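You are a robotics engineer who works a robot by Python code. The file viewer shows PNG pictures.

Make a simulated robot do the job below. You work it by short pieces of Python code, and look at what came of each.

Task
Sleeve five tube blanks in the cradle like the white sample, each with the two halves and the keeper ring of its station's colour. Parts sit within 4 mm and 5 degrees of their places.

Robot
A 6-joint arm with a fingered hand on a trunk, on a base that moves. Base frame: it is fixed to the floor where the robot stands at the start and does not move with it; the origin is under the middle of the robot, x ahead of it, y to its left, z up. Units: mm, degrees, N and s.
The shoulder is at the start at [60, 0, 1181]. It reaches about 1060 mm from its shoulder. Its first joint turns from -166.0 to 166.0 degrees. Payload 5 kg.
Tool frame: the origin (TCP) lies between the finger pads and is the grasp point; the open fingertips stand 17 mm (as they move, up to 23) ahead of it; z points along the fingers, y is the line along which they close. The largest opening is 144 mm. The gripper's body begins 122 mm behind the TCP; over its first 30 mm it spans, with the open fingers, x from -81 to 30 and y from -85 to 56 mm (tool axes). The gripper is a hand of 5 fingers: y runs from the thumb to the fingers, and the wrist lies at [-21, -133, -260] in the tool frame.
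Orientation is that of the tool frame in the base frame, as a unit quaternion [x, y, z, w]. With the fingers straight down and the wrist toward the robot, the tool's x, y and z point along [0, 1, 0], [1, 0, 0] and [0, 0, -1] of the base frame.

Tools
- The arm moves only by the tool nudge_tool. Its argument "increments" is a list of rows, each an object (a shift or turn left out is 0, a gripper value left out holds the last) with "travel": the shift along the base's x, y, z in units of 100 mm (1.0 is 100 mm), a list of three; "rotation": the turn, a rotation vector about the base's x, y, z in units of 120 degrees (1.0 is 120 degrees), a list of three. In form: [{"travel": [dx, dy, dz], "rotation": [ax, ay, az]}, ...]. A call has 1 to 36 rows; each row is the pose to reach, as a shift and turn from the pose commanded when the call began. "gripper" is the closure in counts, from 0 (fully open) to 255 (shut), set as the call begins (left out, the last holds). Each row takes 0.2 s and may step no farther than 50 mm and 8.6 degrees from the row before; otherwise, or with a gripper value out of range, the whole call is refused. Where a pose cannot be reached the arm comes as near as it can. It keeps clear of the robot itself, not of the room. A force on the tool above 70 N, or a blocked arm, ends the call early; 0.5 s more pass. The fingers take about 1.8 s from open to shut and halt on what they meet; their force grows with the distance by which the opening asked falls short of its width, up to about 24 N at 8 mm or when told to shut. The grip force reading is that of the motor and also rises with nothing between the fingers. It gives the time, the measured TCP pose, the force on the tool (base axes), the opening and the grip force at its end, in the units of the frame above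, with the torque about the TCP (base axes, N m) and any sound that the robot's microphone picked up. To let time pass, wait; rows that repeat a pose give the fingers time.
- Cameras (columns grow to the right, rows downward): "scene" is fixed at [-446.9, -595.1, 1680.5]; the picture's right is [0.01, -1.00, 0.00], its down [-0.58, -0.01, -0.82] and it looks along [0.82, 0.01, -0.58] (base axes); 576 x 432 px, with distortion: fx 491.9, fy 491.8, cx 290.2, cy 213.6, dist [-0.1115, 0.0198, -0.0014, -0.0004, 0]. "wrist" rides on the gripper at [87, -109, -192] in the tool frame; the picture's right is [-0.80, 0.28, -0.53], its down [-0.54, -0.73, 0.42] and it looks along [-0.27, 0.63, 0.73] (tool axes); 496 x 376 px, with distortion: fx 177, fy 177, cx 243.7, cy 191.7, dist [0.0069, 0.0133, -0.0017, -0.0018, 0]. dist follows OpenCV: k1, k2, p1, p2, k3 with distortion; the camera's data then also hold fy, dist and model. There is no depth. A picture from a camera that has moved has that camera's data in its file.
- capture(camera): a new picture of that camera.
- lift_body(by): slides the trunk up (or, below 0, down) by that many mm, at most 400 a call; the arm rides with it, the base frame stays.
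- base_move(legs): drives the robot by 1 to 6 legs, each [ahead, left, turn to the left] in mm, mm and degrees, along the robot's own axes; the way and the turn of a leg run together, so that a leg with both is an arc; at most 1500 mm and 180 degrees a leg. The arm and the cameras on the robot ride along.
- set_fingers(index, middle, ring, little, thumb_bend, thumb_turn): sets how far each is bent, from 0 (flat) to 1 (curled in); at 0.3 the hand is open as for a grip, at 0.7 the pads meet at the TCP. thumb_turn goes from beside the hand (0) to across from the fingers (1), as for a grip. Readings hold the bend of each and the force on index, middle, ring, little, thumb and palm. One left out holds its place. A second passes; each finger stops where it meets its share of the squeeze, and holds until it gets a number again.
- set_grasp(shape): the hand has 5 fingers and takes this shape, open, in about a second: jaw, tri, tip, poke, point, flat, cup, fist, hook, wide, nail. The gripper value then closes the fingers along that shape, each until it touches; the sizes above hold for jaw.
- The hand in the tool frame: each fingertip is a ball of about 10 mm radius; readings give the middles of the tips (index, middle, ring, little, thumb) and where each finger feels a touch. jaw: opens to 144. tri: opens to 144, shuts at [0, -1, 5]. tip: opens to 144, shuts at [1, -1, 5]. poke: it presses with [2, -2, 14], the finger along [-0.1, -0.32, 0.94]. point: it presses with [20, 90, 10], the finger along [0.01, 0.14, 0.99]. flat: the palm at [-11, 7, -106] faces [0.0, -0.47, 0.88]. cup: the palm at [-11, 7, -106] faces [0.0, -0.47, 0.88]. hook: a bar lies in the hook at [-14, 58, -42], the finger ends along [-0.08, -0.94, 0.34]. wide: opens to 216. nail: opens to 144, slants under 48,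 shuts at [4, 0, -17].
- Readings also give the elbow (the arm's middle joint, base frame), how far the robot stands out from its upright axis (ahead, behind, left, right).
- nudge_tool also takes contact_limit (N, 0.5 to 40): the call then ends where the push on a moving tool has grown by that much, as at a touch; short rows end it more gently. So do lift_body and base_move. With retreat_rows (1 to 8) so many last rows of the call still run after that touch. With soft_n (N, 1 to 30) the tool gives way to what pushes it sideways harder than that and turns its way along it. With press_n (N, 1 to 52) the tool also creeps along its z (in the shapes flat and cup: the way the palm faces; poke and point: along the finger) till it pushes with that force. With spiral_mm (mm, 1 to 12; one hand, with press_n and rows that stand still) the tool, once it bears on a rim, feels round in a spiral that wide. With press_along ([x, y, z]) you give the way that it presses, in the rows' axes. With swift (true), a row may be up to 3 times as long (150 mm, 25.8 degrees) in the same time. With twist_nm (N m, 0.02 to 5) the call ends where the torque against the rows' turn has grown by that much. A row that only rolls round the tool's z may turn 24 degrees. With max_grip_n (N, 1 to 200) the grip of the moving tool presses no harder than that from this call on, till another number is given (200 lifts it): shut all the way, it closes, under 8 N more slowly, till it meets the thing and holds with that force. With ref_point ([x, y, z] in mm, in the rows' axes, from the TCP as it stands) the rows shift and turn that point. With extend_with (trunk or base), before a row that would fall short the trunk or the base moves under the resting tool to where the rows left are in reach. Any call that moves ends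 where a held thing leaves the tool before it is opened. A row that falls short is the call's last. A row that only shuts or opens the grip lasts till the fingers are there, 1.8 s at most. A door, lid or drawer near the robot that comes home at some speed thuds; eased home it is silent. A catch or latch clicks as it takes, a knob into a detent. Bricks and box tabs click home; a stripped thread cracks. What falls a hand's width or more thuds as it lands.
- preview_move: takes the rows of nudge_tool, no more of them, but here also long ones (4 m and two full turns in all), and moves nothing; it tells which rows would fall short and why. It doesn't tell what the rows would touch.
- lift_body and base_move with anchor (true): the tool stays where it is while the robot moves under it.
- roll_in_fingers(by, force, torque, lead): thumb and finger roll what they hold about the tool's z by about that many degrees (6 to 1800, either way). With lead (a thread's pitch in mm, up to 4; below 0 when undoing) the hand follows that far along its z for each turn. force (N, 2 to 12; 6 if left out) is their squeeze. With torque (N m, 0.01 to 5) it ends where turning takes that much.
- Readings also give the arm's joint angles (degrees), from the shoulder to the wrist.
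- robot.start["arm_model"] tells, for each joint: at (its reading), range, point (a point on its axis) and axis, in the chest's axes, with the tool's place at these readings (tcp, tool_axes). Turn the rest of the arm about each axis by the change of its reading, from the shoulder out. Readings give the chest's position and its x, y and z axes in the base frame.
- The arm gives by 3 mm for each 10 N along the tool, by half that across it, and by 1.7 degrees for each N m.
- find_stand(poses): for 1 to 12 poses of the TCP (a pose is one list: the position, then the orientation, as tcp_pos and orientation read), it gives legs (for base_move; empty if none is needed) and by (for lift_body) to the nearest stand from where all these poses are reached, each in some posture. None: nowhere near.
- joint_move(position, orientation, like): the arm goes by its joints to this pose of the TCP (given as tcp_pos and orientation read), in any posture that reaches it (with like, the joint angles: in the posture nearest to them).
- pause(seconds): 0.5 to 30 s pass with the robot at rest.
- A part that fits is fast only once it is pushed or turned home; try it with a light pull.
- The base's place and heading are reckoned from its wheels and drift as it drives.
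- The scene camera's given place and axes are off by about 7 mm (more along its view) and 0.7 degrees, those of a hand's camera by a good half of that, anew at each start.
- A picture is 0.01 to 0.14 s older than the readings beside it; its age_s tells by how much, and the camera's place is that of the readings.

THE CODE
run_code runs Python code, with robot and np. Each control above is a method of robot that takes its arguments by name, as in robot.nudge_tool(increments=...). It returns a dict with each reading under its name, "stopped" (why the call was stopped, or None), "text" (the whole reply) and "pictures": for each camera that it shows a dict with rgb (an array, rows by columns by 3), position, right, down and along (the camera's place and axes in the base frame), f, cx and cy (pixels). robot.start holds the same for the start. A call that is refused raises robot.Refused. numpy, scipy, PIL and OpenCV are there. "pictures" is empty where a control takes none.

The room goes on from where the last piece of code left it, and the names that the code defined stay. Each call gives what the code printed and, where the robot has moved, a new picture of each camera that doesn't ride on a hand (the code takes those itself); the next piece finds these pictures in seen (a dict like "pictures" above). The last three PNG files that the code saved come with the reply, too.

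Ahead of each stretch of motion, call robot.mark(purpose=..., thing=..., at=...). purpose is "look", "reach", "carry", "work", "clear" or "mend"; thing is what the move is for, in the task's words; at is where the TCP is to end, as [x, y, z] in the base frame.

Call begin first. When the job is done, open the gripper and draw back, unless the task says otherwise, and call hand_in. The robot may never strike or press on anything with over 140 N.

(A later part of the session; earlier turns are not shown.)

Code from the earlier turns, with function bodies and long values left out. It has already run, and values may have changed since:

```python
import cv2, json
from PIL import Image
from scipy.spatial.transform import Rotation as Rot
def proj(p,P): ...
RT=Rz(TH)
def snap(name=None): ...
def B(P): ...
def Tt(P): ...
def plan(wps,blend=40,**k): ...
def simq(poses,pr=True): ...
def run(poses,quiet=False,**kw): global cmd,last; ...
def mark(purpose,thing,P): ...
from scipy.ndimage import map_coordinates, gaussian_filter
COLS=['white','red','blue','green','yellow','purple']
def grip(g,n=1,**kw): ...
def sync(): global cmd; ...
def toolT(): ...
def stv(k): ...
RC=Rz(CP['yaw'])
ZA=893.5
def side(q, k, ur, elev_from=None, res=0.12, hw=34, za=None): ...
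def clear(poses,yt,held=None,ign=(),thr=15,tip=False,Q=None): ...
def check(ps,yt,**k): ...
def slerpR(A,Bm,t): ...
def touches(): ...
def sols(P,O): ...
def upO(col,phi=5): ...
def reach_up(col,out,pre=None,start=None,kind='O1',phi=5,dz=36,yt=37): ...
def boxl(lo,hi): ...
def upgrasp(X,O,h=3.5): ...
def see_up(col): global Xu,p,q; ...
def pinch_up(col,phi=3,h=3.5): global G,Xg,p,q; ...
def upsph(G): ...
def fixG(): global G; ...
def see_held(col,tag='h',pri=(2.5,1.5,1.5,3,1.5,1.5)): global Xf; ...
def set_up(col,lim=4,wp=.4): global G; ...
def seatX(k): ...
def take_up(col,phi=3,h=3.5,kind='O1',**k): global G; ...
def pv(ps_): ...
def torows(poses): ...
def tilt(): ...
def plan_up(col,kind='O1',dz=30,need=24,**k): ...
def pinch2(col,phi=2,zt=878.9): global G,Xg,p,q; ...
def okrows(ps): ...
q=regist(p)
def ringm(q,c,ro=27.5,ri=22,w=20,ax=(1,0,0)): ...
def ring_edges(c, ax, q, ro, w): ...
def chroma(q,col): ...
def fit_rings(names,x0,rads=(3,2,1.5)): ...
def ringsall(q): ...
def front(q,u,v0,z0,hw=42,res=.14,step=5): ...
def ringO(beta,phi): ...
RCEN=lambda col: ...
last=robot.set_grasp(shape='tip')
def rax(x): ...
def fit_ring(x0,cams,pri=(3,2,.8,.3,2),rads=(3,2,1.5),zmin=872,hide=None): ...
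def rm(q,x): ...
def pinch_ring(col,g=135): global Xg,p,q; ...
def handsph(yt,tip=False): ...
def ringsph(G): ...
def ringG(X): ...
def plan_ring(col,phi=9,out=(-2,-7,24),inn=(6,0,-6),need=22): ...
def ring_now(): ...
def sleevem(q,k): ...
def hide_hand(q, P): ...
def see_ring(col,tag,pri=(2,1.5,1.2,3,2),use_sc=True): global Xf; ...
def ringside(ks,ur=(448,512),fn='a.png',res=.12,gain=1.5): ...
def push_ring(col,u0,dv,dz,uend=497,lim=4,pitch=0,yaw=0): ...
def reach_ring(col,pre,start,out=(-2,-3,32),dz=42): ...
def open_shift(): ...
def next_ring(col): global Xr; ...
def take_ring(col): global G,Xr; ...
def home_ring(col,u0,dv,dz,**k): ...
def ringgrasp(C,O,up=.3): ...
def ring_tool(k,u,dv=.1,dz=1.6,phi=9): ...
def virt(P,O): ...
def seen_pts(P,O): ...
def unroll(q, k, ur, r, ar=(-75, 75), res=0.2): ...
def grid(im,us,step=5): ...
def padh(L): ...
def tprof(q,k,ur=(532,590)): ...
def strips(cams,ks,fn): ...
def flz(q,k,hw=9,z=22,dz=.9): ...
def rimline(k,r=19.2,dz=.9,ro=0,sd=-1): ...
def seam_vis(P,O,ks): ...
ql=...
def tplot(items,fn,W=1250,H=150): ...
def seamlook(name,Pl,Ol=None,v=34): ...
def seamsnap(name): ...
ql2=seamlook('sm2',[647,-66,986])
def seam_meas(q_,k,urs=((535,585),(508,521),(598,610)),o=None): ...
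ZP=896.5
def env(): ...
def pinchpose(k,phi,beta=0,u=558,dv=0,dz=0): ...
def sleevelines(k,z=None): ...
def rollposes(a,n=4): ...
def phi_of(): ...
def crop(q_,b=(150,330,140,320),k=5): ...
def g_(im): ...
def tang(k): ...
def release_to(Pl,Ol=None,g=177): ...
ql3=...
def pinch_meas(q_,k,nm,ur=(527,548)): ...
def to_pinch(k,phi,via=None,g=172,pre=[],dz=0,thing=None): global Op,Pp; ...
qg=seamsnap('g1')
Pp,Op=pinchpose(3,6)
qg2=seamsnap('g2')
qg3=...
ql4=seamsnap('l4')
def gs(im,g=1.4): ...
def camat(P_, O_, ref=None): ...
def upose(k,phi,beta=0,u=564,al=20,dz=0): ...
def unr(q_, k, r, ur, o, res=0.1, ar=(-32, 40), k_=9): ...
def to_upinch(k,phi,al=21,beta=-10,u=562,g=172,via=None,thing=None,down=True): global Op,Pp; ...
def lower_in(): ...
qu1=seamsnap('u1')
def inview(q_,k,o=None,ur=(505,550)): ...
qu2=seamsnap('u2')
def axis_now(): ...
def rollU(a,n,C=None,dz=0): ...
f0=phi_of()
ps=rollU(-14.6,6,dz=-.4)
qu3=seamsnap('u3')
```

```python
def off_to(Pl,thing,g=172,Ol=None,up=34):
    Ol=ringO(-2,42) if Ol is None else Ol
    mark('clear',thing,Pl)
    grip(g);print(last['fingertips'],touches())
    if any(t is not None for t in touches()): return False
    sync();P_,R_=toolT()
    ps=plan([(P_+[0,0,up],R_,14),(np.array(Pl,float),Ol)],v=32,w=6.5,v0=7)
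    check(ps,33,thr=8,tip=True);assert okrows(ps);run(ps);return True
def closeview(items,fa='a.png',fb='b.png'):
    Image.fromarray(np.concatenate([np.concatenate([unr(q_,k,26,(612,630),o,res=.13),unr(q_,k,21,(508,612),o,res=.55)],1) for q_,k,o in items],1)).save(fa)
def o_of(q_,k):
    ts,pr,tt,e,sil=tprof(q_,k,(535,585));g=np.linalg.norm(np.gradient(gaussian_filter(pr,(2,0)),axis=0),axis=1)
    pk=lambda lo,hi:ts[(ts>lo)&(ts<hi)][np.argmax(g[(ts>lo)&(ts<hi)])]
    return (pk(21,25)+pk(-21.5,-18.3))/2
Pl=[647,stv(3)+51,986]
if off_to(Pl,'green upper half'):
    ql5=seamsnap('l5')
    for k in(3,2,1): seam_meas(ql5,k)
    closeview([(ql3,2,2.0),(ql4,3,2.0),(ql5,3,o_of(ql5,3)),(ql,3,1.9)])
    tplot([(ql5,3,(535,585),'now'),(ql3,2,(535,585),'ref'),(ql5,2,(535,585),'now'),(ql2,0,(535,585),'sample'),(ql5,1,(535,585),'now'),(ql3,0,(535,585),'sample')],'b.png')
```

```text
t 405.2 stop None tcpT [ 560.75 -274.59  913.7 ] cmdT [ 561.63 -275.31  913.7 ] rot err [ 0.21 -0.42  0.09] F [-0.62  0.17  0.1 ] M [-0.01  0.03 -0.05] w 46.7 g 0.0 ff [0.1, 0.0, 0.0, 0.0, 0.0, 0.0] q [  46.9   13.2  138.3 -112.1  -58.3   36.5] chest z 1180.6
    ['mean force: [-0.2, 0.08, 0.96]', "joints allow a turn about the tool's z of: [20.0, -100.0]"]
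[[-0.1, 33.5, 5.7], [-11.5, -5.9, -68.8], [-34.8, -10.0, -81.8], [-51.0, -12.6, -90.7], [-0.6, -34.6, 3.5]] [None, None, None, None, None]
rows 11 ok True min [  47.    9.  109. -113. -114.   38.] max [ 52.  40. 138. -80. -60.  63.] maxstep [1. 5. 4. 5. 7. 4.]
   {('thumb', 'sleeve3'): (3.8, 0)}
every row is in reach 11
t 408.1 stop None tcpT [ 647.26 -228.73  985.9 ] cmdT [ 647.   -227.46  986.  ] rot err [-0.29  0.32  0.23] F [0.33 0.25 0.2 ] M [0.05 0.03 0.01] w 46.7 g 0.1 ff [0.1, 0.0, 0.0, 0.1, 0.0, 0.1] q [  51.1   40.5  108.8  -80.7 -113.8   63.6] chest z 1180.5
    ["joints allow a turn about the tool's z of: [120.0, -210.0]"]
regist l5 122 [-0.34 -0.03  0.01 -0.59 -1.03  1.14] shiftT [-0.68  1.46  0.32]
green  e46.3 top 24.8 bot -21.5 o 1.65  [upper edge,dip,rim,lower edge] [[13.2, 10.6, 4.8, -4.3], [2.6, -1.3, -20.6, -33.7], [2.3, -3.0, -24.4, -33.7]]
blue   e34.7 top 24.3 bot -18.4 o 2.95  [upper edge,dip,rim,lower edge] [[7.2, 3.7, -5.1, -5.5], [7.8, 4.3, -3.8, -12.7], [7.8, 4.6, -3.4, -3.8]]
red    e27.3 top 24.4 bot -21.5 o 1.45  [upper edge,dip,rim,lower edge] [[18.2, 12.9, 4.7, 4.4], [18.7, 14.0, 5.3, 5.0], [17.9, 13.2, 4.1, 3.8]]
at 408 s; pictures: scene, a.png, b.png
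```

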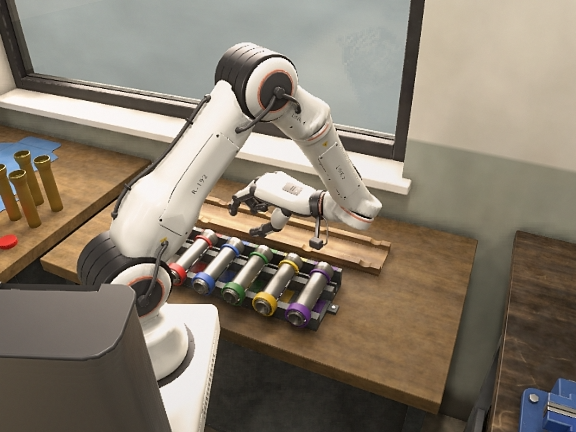

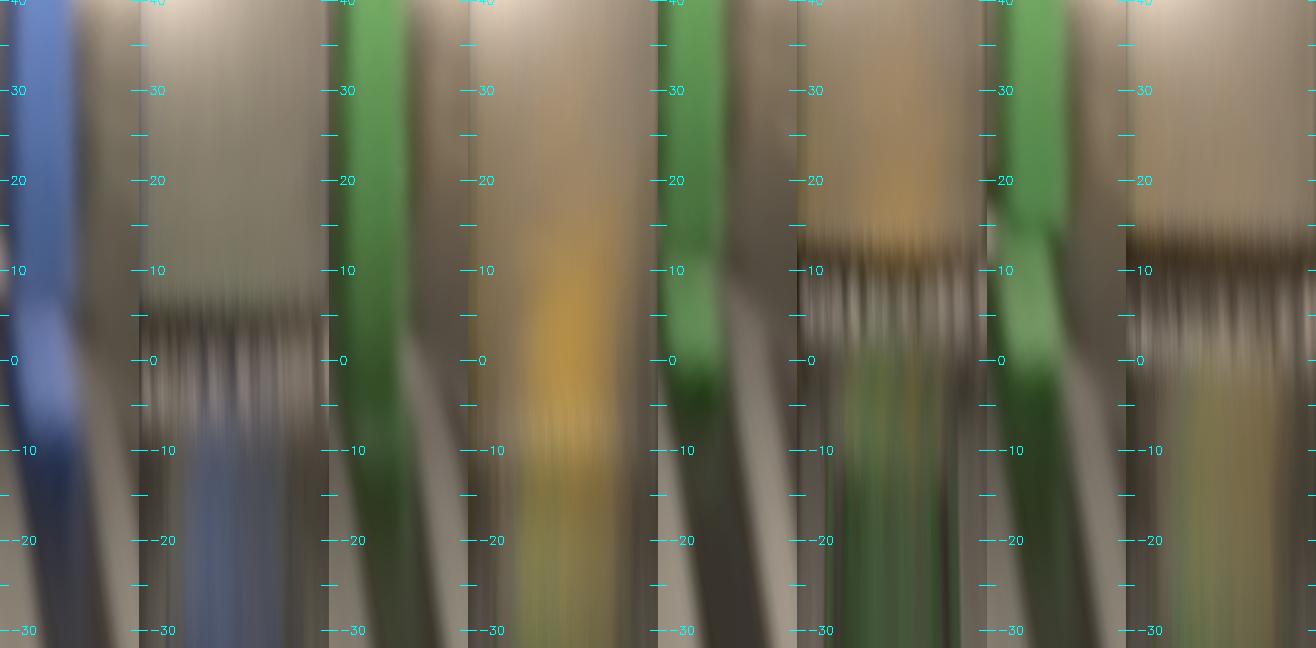

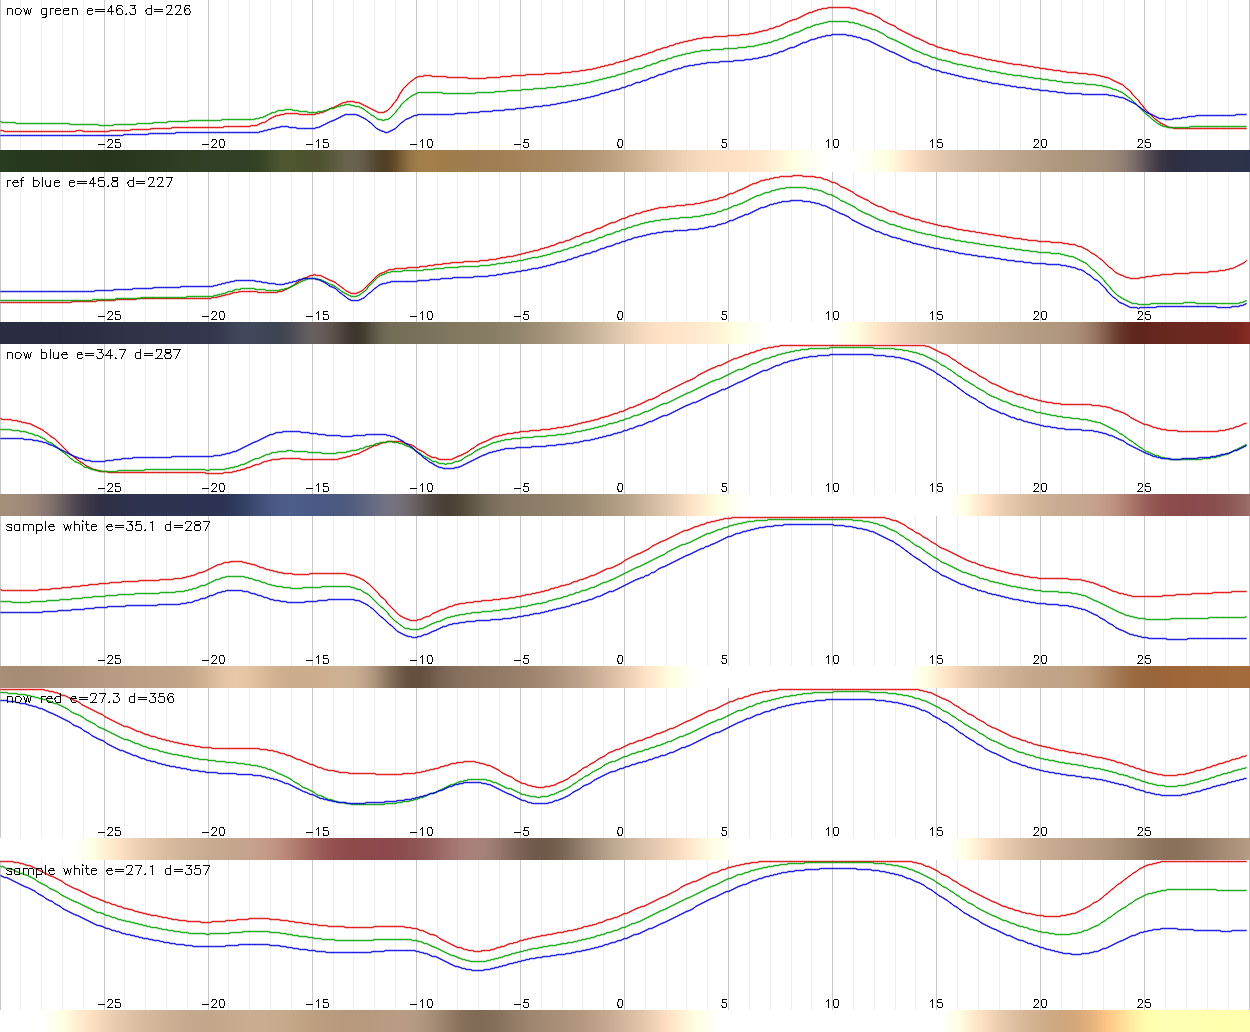

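```python
def o_of(q_,k,ur=(535,585)):
    ts,pr,tt,e,sil=tprof(q_,k,ur);g=np.linalg.norm(np.gradient(gaussian_filter(pr,(2,0)),axis=0),axis=1)
    m=(ts>19.5)&(ts<27);top=ts[m][np.argmax(g[m])];return top-21.1
o5=o_of(ql5,3);print(o5);seam_meas(ql5,3,o=o5)
Pl=[632,stv(1)+47,982]
sync();ps=plan([(np.array(Pl,float),ringO(-2,42))],v=34,w=6.5);check(ps,35,thr=25,tip=True);assert okrows(ps)
mark('look','seam of the red sleeve halves',Pl);run(ps)
ql6=seamsnap('l6');o6=o_of(ql6,1);print(o6)
seam_meas(ql6,1,o=o6);seam_meas(ql6,1);seam_meas(ql6,0)
closeview([(ql3,2,2.0),(ql5,3,o5),(ql6,1,o6),(ql2,1,1.35)])
tplot([(ql6,1,(535,585),'now'),(ql2,1,(535,585),'before'),(ql3,2,(535,585),'ref'),(ql6,0,(535,585),'sample')],'b.png')
```

```text
3.7000000000007773
green  e46.3 top 24.8 bot -21.5 o 3.70  [upper edge,dip,rim,lower edge] [[6.4, 3.6, -3.2, -15.1], [7.1, 4.7, -2.3, -14.5], [6.8, 4.3, -1.1, -12.6]]
rows 8 ok True min [  34.   35.  110.  -80. -113.   53.] max [  50.   40.  121.  -71. -100.   63.] maxstep [3. 1. 3. 2. 3. 2.]
   {('thumb', 'sleeve1'): (21.3, 5)}
every row is in reach 8
t 410.2 stop None tcpT [631.15 -71.48 980.3 ] cmdT [632.   -71.43 982.  ] rot err [ 0.1  -0.07 -0.21] F [ 0.37 -0.6  -0.4 ] M [0.01 0.01 0.03] w 46.7 g 0.0 ff [0.0, 0.1, 0.0, 0.1, 0.0, 0.1] q [  33.5   35.2  121.5  -70.9 -100.1   52.5] chest z 1180.6
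    ["joints allow a turn about the tool's z of: [60.0, -190.0]"]
regist l6 61 [-0.04 -0.02  0.06 -0.27 -0.59 -0.67] shiftT [-0.75 -0.42  0.37]
-1.599999999999298
red    e44.3 top 23.2 bot -19.7 o -1.60  [upper edge,dip,rim,lower edge] [[22.6, 20.1, 12.5, 4.7], [23.1, 20.4, 12.2, 5.4], [22.6, 20.1, 13.4, 13.1]]
red    e44.3 top 23.2 bot -19.7 o 1.75  [upper edge,dip,rim,lower edge] [[13.0, 10.2, 1.3, -8.7], [13.6, 10.5, 1.0, -7.7], [13.0, 10.2, 2.4, 2.1]]
white  e33.1 top 23.7 bot -19.7 o 2.00  [upper edge,dip,rim,lower edge] [[6.1, 3.1, -8.0, -17.4], [7.0, 4.0, -3.2, -3.5], [7.0, 3.4, -3.2, -3.5]]
at 410 s; pictures: scene, a.png, b.png
```

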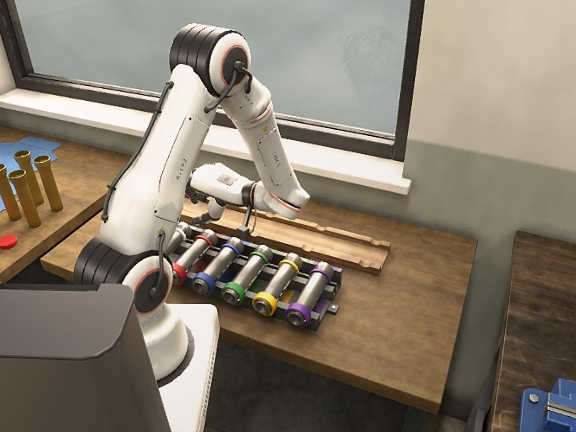

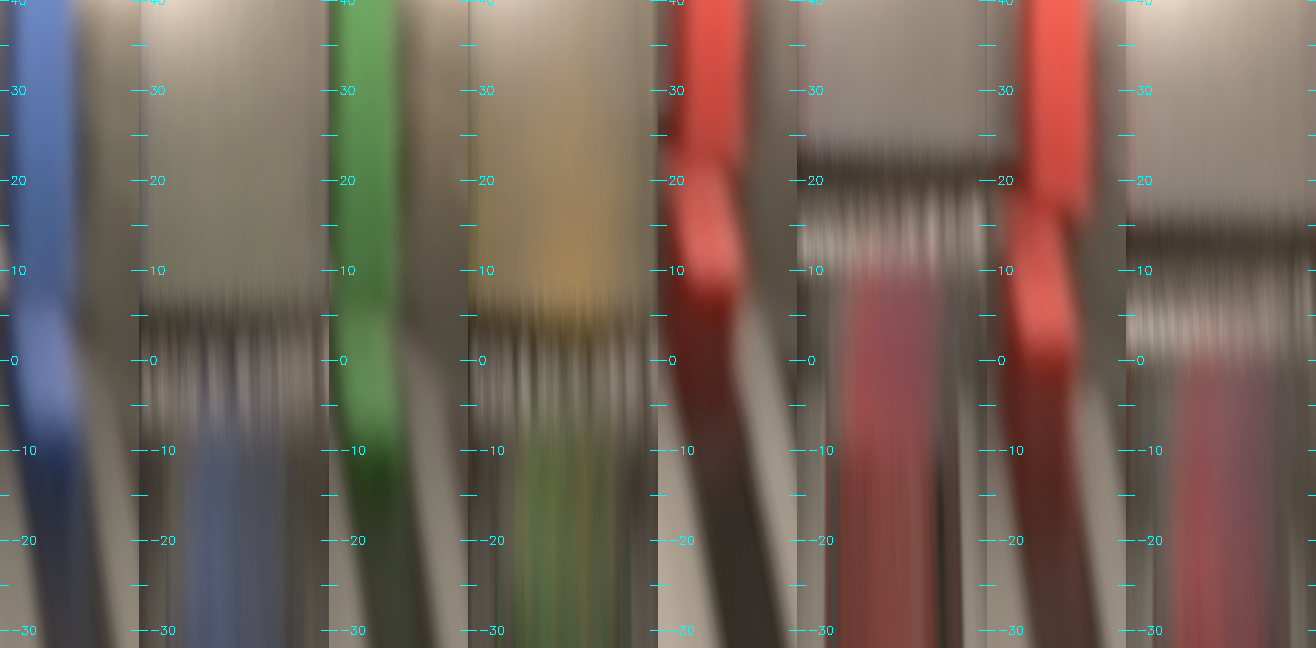

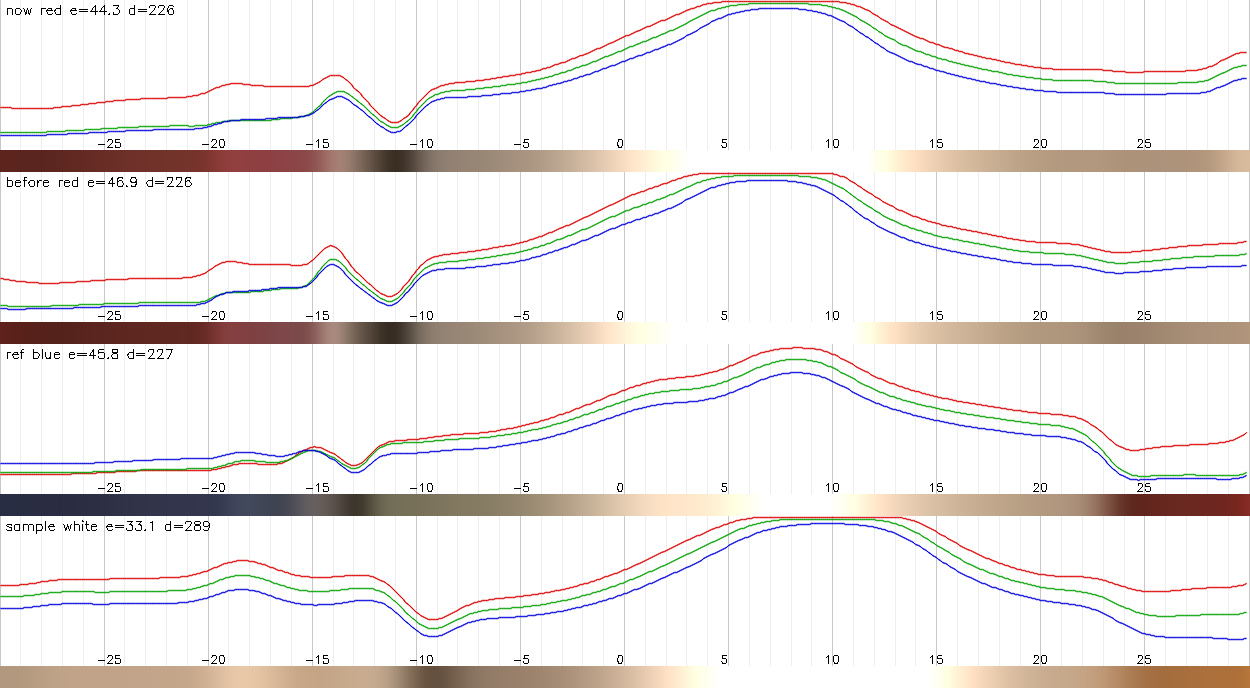

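```python
Pp,Op=upose(1,-4,-10,u=562,al=23)
print(clear([(B(Pp),RT@Op)],34,thr=12,tip=True))
for ph in(17,):
    P_,O_=upose(1,ph,-10,u=562,al=23);print(clear([(B(P_),RT@O_)],28,thr=14,tip=True))
ps=plan([(Pp+[8,-1,46],slerpR(Op,ringO(-2,42),.12),26),(Pp+[0,-1.5,20],Op)],v=34,w=6.5);check(ps,35,thr=10,tip=True)
```

```text
{('index', 'sleeve1'): (5.2, 0), ('index', 'tube1'): (9.4, 0), ('index', 'sleeve0'): (4.6, 0), ('index', 'tube0'): (10.2, 0), ('thumb', 'sleeve1'): (3.8, 0), ('thumb', 'tube1'): (8.4, 0)}
{('index', 'sleeve1'): (-0.5, 0), ('index', 'tube1'): (4.8, 0), ('thumb', 'sleeve1'): (-2.0, 0), ('thumb', 'tube1'): (1.7, 0), ('thumb', 'sleeve2'): (10.6, 0)}
rows 10 ok True min [  17.    5.  123. -106.  -98.   48.] max [ 34.  33. 143. -73. -42.  52.] maxstep [3. 5. 3. 5. 8. 2.]
   {}
at 410 s; pictures: none, as the robot has not moved
```

```python
to_upinch(1,-1.5,al=23.5,g=174,thing='red sleeve halves: roll them level like the sample')
if all(t is None for t in touches()):
    grip(255,max_grip_n=10);print(last['fingertips'],touches(),phi_of());tang(1)
    print(axis_now()-[0,stv(1),ZP])
    qr1=seamsnap('r1')
```

```text
rows 10 ok True min [  20.    6.  123. -103.  -98.   47.] max [ 34.  34. 143. -73. -45.  51.] maxstep [3. 5. 3. 5. 7. 2.]
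{}
every row is in reach 10
t 412.6 stop None tcpT [ 560.37 -119.5   934.7 ] cmdT [ 561.17 -118.69  933.36] rot err [-0.07  0.06 -0.12] F [ 1.   -0.55  0.9 ] M [ 0.01 -0.01  0.  ] w 45.5 g 0.1 ff [0.1, 0.0, 0.0, 0.0, 0.0, 0.1] q [  19.2    6.1  142.5 -103.   -44.9   47.1] chest z 1181.6
    ["joints allow a turn about the tool's z of: [10.0, -120.0]"]
[[-0.1, 33.5, 5.7], [-12.4, -4.7, -66.7], [-35.0, -10.4, -79.3], [-51.0, -12.3, -87.5], [0.4, -33.8, 3.4]]
t 414.0 stop None tcpT [ 562.17 -114.58  913.8 ] cmdT [ 561.17 -116.39  913.36] rot err [-0.08  0.07  0.01] F [-0.34  0.29  0.3 ] M [-0.01  0.02 -0.02] w 45.5 g 0.1 ff [0.1, 0.0, 0.1, 0.0, 0.1, 0.0] q [ 18.7  10.  142.3 -98.8 -43.   41.2] chest z 1181.6
    ["joints allow a turn about the tool's z of: [10.0, -120.0]"]
[[-0.1, 33.5, 5.7], [-12.4, -4.7, -66.7], [-35.0, -10.4, -79.3], [-51.0, -12.3, -87.5], [0.4, -33.8, 3.4]] [None, None, None, None, None] [1.   2.61 0.44]
t 415.5 stop None tcpT [ 563.25 -115.31  914.1 ] cmdT [ 561.17 -116.39  913.36] rot err [-0.11  0.07  0.35] F [-0.1  -1.02  2.  ] M [-0.03  0.02 -0.03] w 31.0 g 7.0 ff [7.9, 0.1, 0.0, 0.0, 8.7, 0.0] q [ 18.7   9.9 142.2 -99.3 -43.3  41.5] chest z 1181.6
    ['mean force: [-0.3, -0.01, 0.53]', 'touch: [[1.3, 18.3, 8.9], -, -, -, [1.2, -21.3, 8.3]]', "joints allow a turn about the tool's z of: [10.0, -120.0]"]
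[[1.0, 24.2, 5.7], [-12.6, -5.1, -75.8], [-34.9, -8.7, -86.9], [-51.1, -9.8, -94.7], [0.0, -28.3, 4.1]] [[1.3, 18.3, 8.9], None, None, None, [1.2, -21.3, 8.3]] -1.6076569070285975
[563.43  21.16   8.1 ] 22.7 20.9
[563.58 -18.41   9.82] 20.9 28.1
[563.51   1.07   1.97]
regist r1 66 [ 0.08 -0.04 -0.13 -0.57 -1.48 -0.23] shiftT [-1.38  0.78  0.22]
at 416 s; pictures: scene, a.png
```

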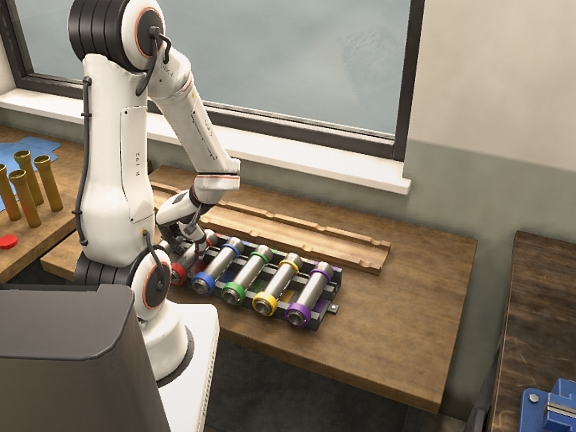

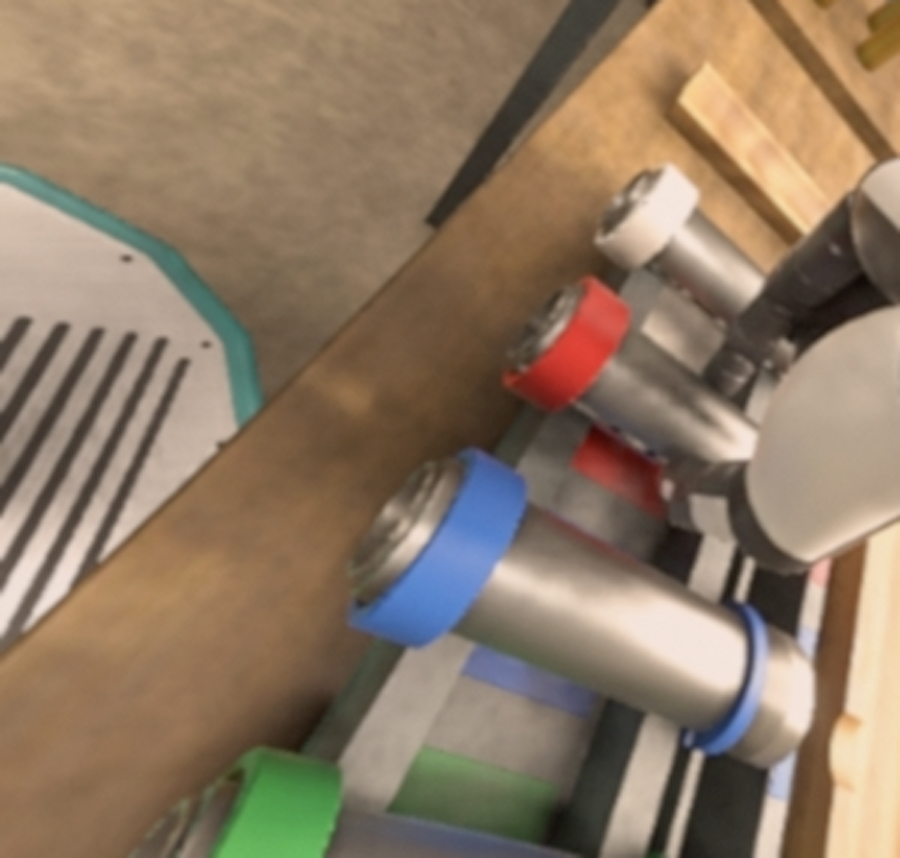

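```python
C=axis_now();C[2]=ZP+1.1
f0=phi_of();ps=rollU(20.5,8,C=C,dz=-.3);check(ps,28,thr=10,tip=True,ign=('sleeve1','tube1'));assert okrows(ps)
run(ps,twist_nm=.35)
print(phi_of()-f0,last['fingertips'],touches());tang(1)
qr2=seamsnap('r2')
Image.fromarray(gs(np.concatenate([crop(qr1,(190,270,160,240),8),crop(qr2,(190,270,160,240),8)],1))).save('a.png')
Image.fromarray(gs(np.concatenate([side(qr2,1,(470,560)),side(qu2,3,(470,560))],1))).save('b.png')
```

```text
rows 8 ok True min [ 21.  11. 140. -96. -69.  29.] max [ 35.  22. 142. -84. -47.  39.] maxstep [2. 2. 1. 3. 3. 3.]
   {}
every row is in reach 8
t 417.7 stop None tcpT [ 562.22 -121.53  914.7 ] cmdT [ 563.23 -121.22  913.47] rot err [ 0.05 -0.16 -0.08] F [ 0.24 -2.07  4.2 ] M [-0.09 -0.   -0.04] w 32.2 g 4.5 ff [4.3, 0.0, 0.1, 0.0, 6.3, 0.0] q [ 34.6  21.5 140.6 -83.6 -69.3  28.4] chest z 1181.6
    ['touch: [[1.0, 17.5, 9.6], -, -, -, [-0.5, -19.0, 8.4]]', "joints allow a turn about the tool's z of: [10.0, -130.0]"]
20.545539608935968 [[0.2, 24.7, 5.6], [-12.5, -5.2, -76.3], [-35.7, -7.7, -86.5], [-52.8, -10.3, -94.5], [-0.6, -27.0, 4.3]] [[1.0, 17.5, 9.6], None, None, None, [-0.5, -19.0, 8.4]]
[562.87  16.58  14.78] 22.2 41.7
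[564.26 -18.41   4.3 ] 18.9 13.1
regist r2 64 [ 0.1   0.1   0.04  0.21  0.36 -0.56] shiftT [ 0.13 -0.65  0.2 ]
at 418 s; pictures: scene, a.png, b.png
```

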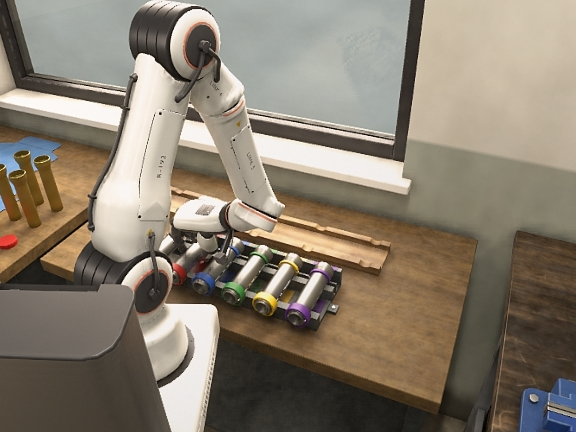

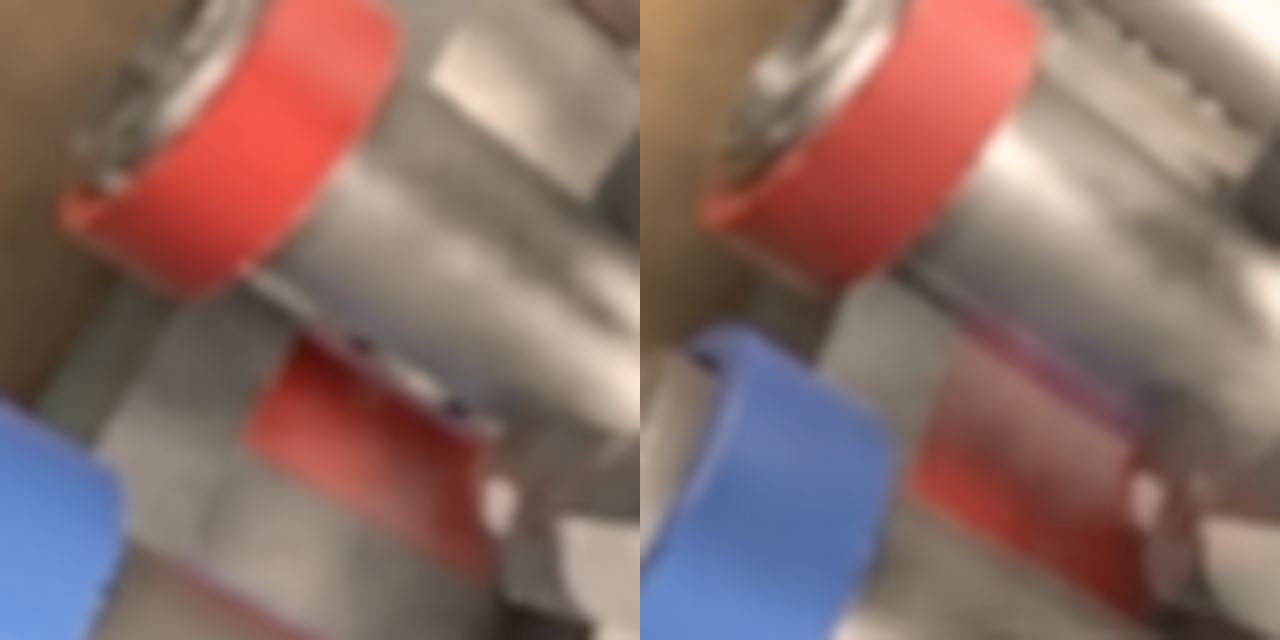

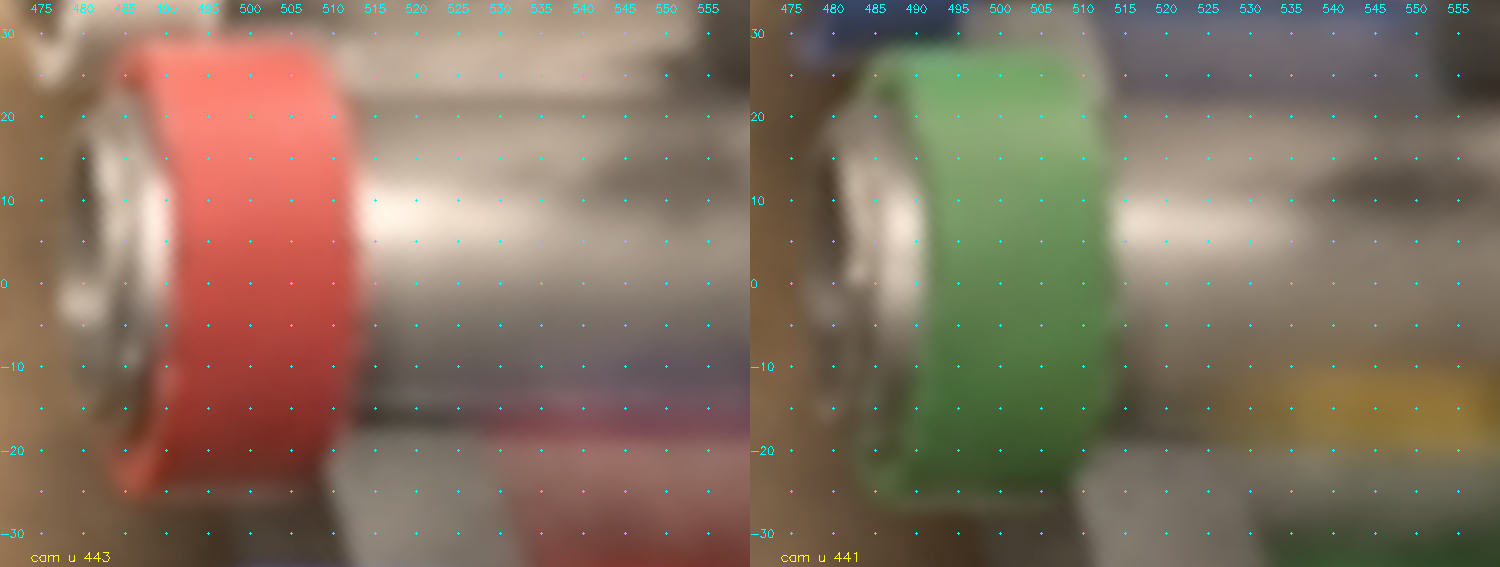

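```python
def avgsnap(n=24):
    qq=dict(q);qq['rgb']=np.mean([snap('tmp')['rgb'].astype(np.float32) for i in range(n)],0);return qq
qr2f=avgsnap()
def prof(q_,k,ur,o,r=21,an=np.arange(-30,30,.25)):
    c=Tt(q_['position'])-[0,stv(k),ZA];c[0]=0;c/=np.linalg.norm(c);t=np.array([0,c[2],-c[1]])
    us=np.arange(ur[0],ur[1],.25);A_,U=np.meshgrid(np.radians(an),us,indexing='ij')
    P=(np.c_[U.ravel(),stv(k)-r*np.cos(A_.ravel()),ZA+r*np.sin(A_.ravel())]+o*t)@RT.T
    uv=proj(q_,P).astype(np.float32);return an,cv2.remap(q_['rgb'].astype(np.float32),uv[:,0].reshape(U.shape),uv[:,1].reshape(U.shape),cv2.INTER_CUBIC)
def enh(q_,k,ur,o):
    an,im=prof(q_,k,ur,o);im=im[::-1];hp_=im-gaussian_filter(im,(22,0,0));out=np.clip(128+hp_*9,0,255).astype(np.uint8);out=cv2.resize(out,(360,720))
    for a in range(-25,30,5):
        y=int((30-a)*12);cv2.line(out,(0,y),(8,y),(255,255,0),1);cv2.putText(out,str(a),(10,y+4),0,.4,(255,255,0),1)
    return out
tplot([(qr2f,1,(532,552),'closed'),(qr2f,1,(512,526),'closed'),(qr2f,1,(495,508),'ring'),(qu2,3,(532,552),'green closed'),(qu2,3,(512,526),'green closed'),(qu2,3,(495,508),'ring')],'b.png')
Image.fromarray(np.concatenate([enh(qr2f,1,(508,552),1.6),enh(qu2,3,(508,552),.7),enh(ql4,3,(508,552),2.0)],1)).save('a.png')
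```

```text
at 418 s; pictures: b.png, a.png
```

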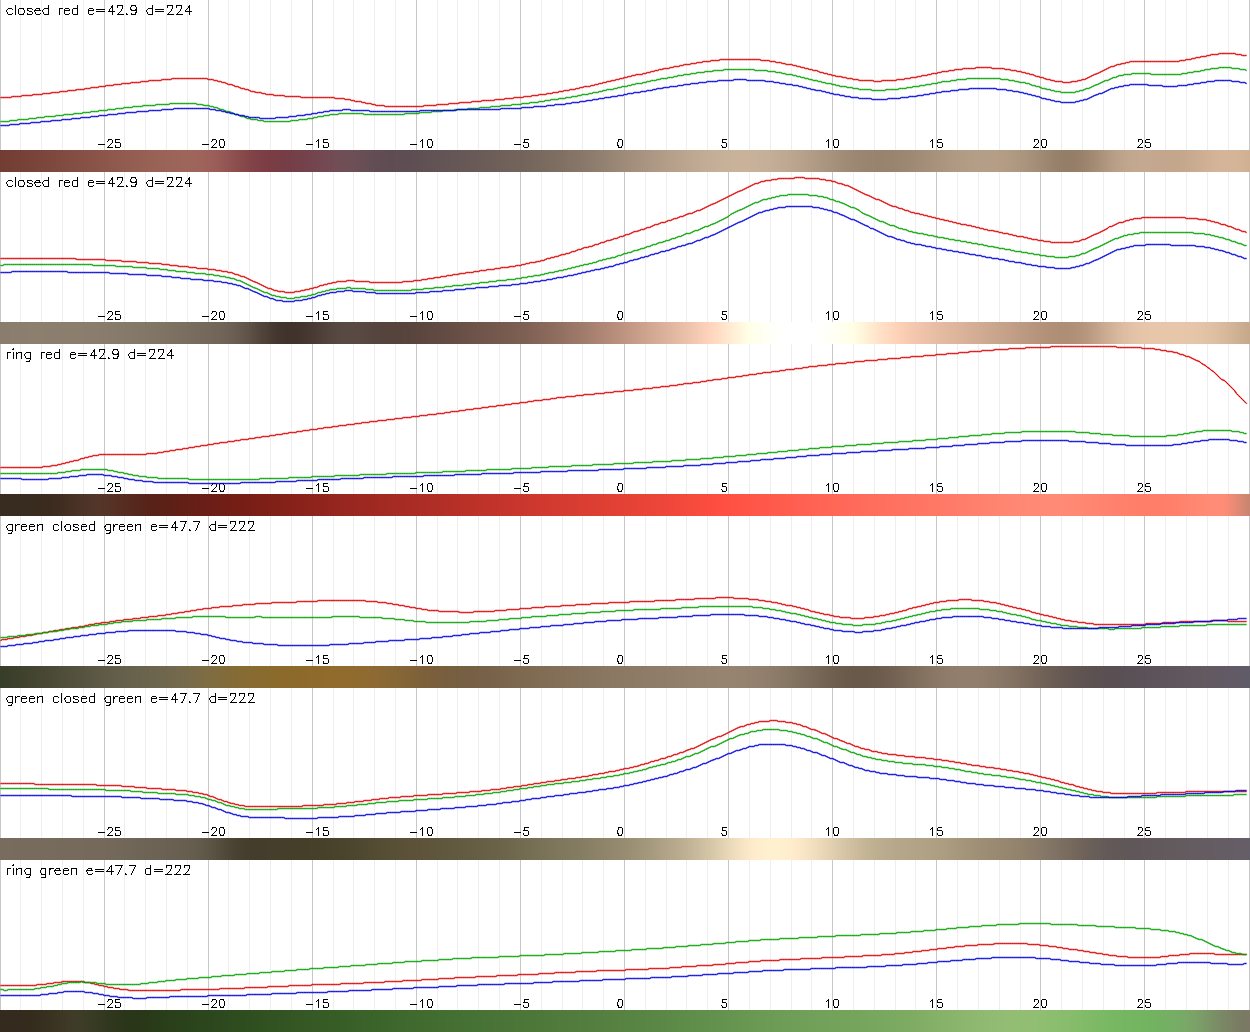

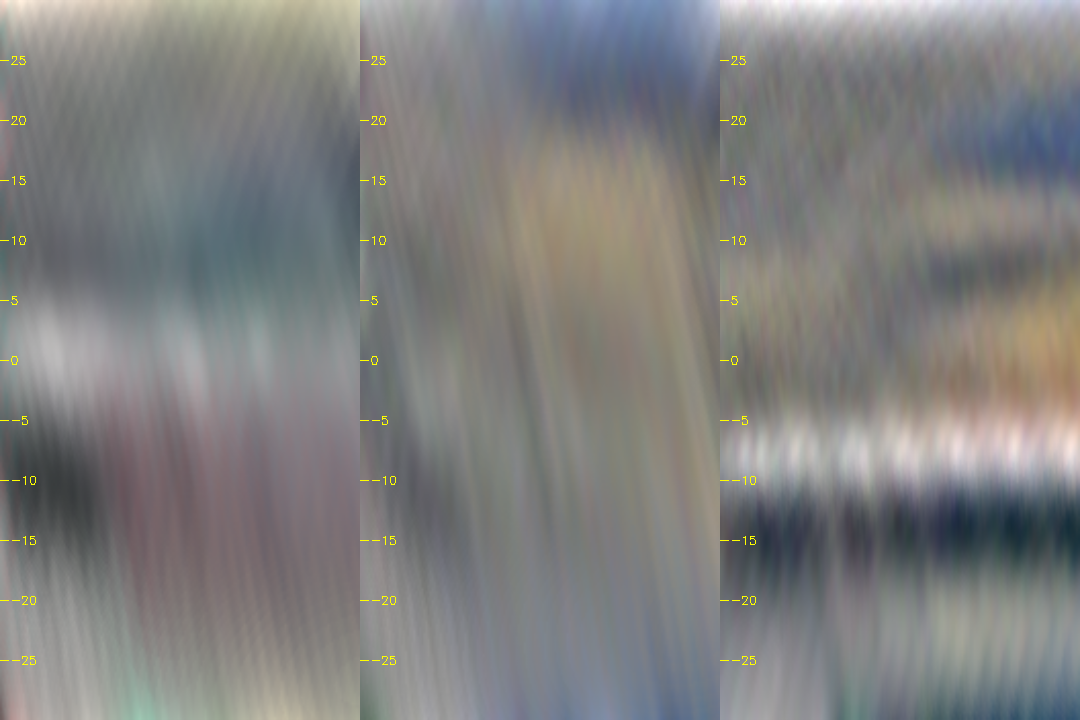

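```python
grip(173);print(last['fingertips'],touches())
assert all(t is None for t in touches())
sync();P_,R_=toolT()
Pp,Op=upose(1,6,-10,u=562,al=18,dz=1.0);Pp=Pp+[0,1.2,0]
ps=plan([(Pp,Op)],v=20,w=4,v0=10,v1=8);check(ps,33.5,thr=9,tip=True);print(len(ps),P_,Pp)
run(ps,contact_limit=4);print(last['fingertips'],touches(),toolT()[0]-Pp)
```

```text
t 419.6 stop None tcpT [ 562.36 -121.36  914.7 ] cmdT [ 563.23 -121.22  913.47] rot err [ 0.05 -0.16 -0.08] F [-0.59 -0.15  0.1 ] M [-0.01  0.05 -0.02] w 47.7 g 0.1 ff [0.0, 0.0, 0.0, 0.0, 0.4, 0.0] q [ 34.6  21.6 140.4 -83.8 -69.4  28.6] chest z 1181.6
    ['mean force: [-0.22, -0.39, 1.07]', 'touch: [-, -, -, -, [1.3, -59.1, -19.7]]', "joints allow a turn about the tool's z of: [10.0, -130.0]"]
[[0.6, 34.7, 6.0], [-12.2, -4.9, -68.9], [-35.0, -9.5, -80.3], [-52.3, -12.5, -87.3], [0.0, -34.3, 3.2]] [None, None, None, None, [1.3, -59.1, -19.7]]
Traceback (most recent call last):
  File "code210", line 2, in <module>
    assert all(t is None for t in touches())
           ~~~^^^^^^^^^^^^^^^^^^^^^^^^^^^^^^
AssertionError
at 420 s; pictures: scene
```

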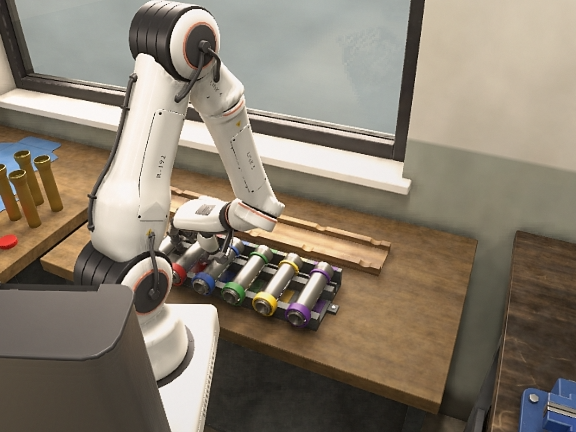

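```python
sync();P_,R_=toolT()
Pp,Op=upose(1,6,-10,u=562,al=18,dz=1.0);Pp=Pp+[0,1.0,0]
ps=plan([(Pp,Op)],v=20,w=4,v0=10,v1=8);check(ps,33.5,thr=9,tip=True);print(len(ps),P_,Pp)
run(ps,contact_limit=4);print(last['fingertips'],touches(),toolT()[0]-Pp)
if all(t is None for t in touches()):
    grip(255,max_grip_n=18);print(last['fingertips'],touches(),phi_of());tang(1);print(axis_now()-[0,stv(1),ZP])
    qr3=seamsnap('r3');qr3=avgsnap(16)
    tplot([(qr2f,1,(532,552),'closed'),(qr2f,1,(512,526),'closed'),(qr3,1,(532,552),'now'),(qr3,1,(512,526),'now')],'b.png')
    Image.fromarray(np.concatenate([enh(qr2f,1,(508,552),2.0),enh(qr3,1,(508,552),1.0)],1)).save('a.png')
```

```text
rows 5 ok True min [ 25.  14. 141. -91. -67.  29.] max [ 34.  20. 143. -85. -53.  33.] maxstep [3. 2. 1. 2. 5. 1.]
   {('index', 'sleeve1'): (5.4, 4), ('thumb', 'sleeve1'): (1.6, 0), ('thumb', 'tube1'): (5.3, 0), ('thumb', 'sleeve2'): (7.7, 0)}
5 [ 562.36 -121.36  914.7 ] [ 561.17 -118.11  911.66]
t 425.6 stop None tcpT [ 562.62 -116.89  911.5 ] cmdT [ 561.17 -118.11  911.66] rot err [ 0.11 -0.11 -0.18] F [-0.16 -0.39  0.7 ] M [-0.01 -0.   -0.01] w 47.7 g 0.0 ff [0.0, 0.0, 0.0, 0.0, 0.1, 0.0] q [ 25.2  13.9 142.6 -90.4 -52.6  33.2] chest z 1181.6
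    ["joints allow a turn about the tool's z of: [10.0, -120.0]"]
[[0.6, 34.7, 6.0], [-12.0, -5.9, -67.5], [-35.4, -10.2, -78.9], [-52.3, -12.5, -87.3], [0.0, -34.3, 3.2]] [None, None, None, None, None] [ 1.45  1.22 -0.16]
t 426.9 stop None tcpT [ 560.87 -116.12  910.2 ] cmdT [ 561.17 -118.11  911.66] rot err [ 0.22 -0.09 -0.17] F [-0.17  0.91  0.4 ] M [-0.01 -0.03  0.02] w 35.1 g 17.4 ff [13.1, 0.1, 0.0, 0.0, 11.4, 0.1] q [ 25.2  13.8 142.6 -90.2 -52.7  33.1] chest z 1181.6
    ['mean force: [-0.16, 0.33, 0.63]', 'touch: [[-0.2, 18.7, 7.3], -, -, -, [0.9, -21.2, 7.7]]', "joints allow a turn about the tool's z of: [10.0, -120.0]"]
[[-0.4, 25.6, 5.7], [-12.2, -6.1, -71.1], [-35.6, -10.6, -81.9], [-51.5, -10.9, -91.5], [0.2, -29.2, 4.0]] [[-0.2, 18.7, 7.3], None, None, None, [0.9, -21.2, 7.7]] 6.2228227108635625
[562.44  21.67   8.62] 23.3 21.7
[561.23 -17.93   3.71] 18.3 11.7
[561.84   2.68  -0.35]
regist r3 70 [ 0.07 -0.03  0.02 -0.08  0.33  0.24] shiftT [ 0.24 -0.08 -0.33]
at 427 s; pictures: scene, b.png, a.png
```

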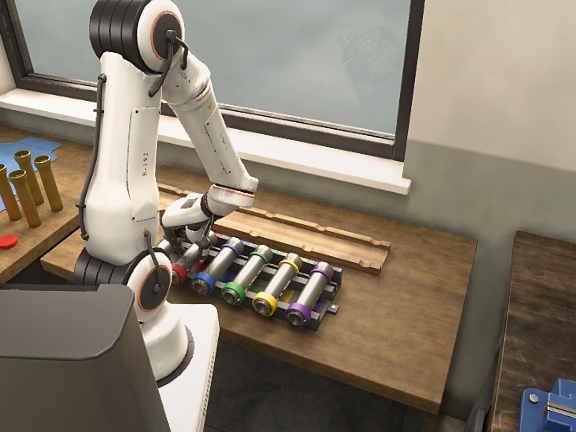

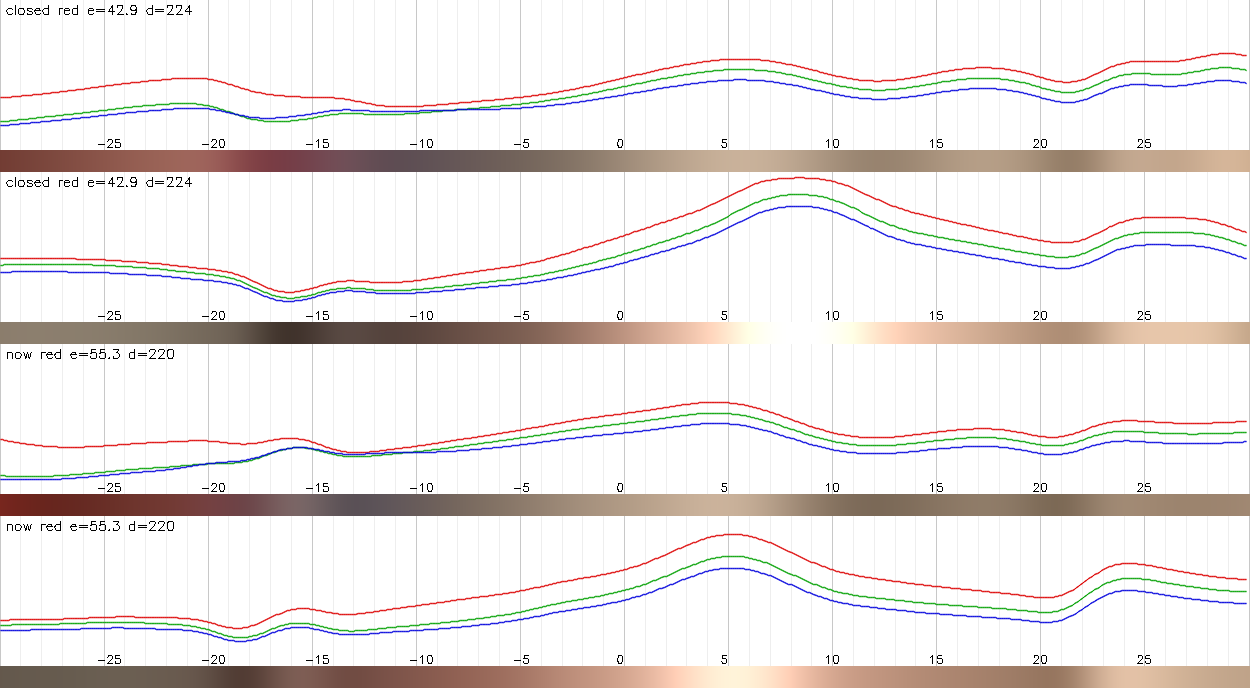

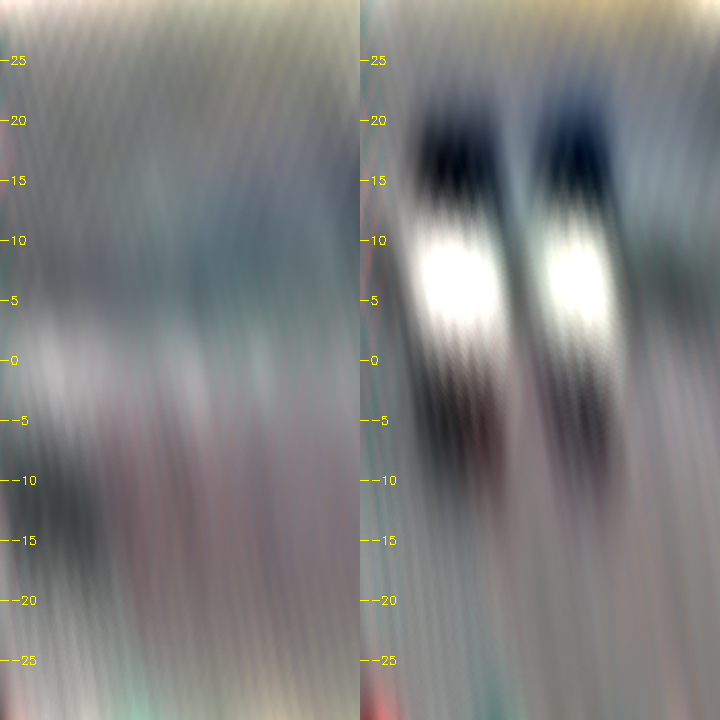

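```python
def u8(q_): q2=dict(q_);q2['rgb']=np.clip(q_['rgb'],0,255).round().astype(np.uint8);return q2
bb=(190,260,160,235)
Image.fromarray(gs(np.concatenate([np.concatenate([crop(u8(x),bb,9) for x in(qr1,qr2f)],1),np.concatenate([crop(u8(x),bb,9) for x in(qr3,qu3)],1)],0))).save('a.png')
```

```text
at 427 s; pictures: a.png
```

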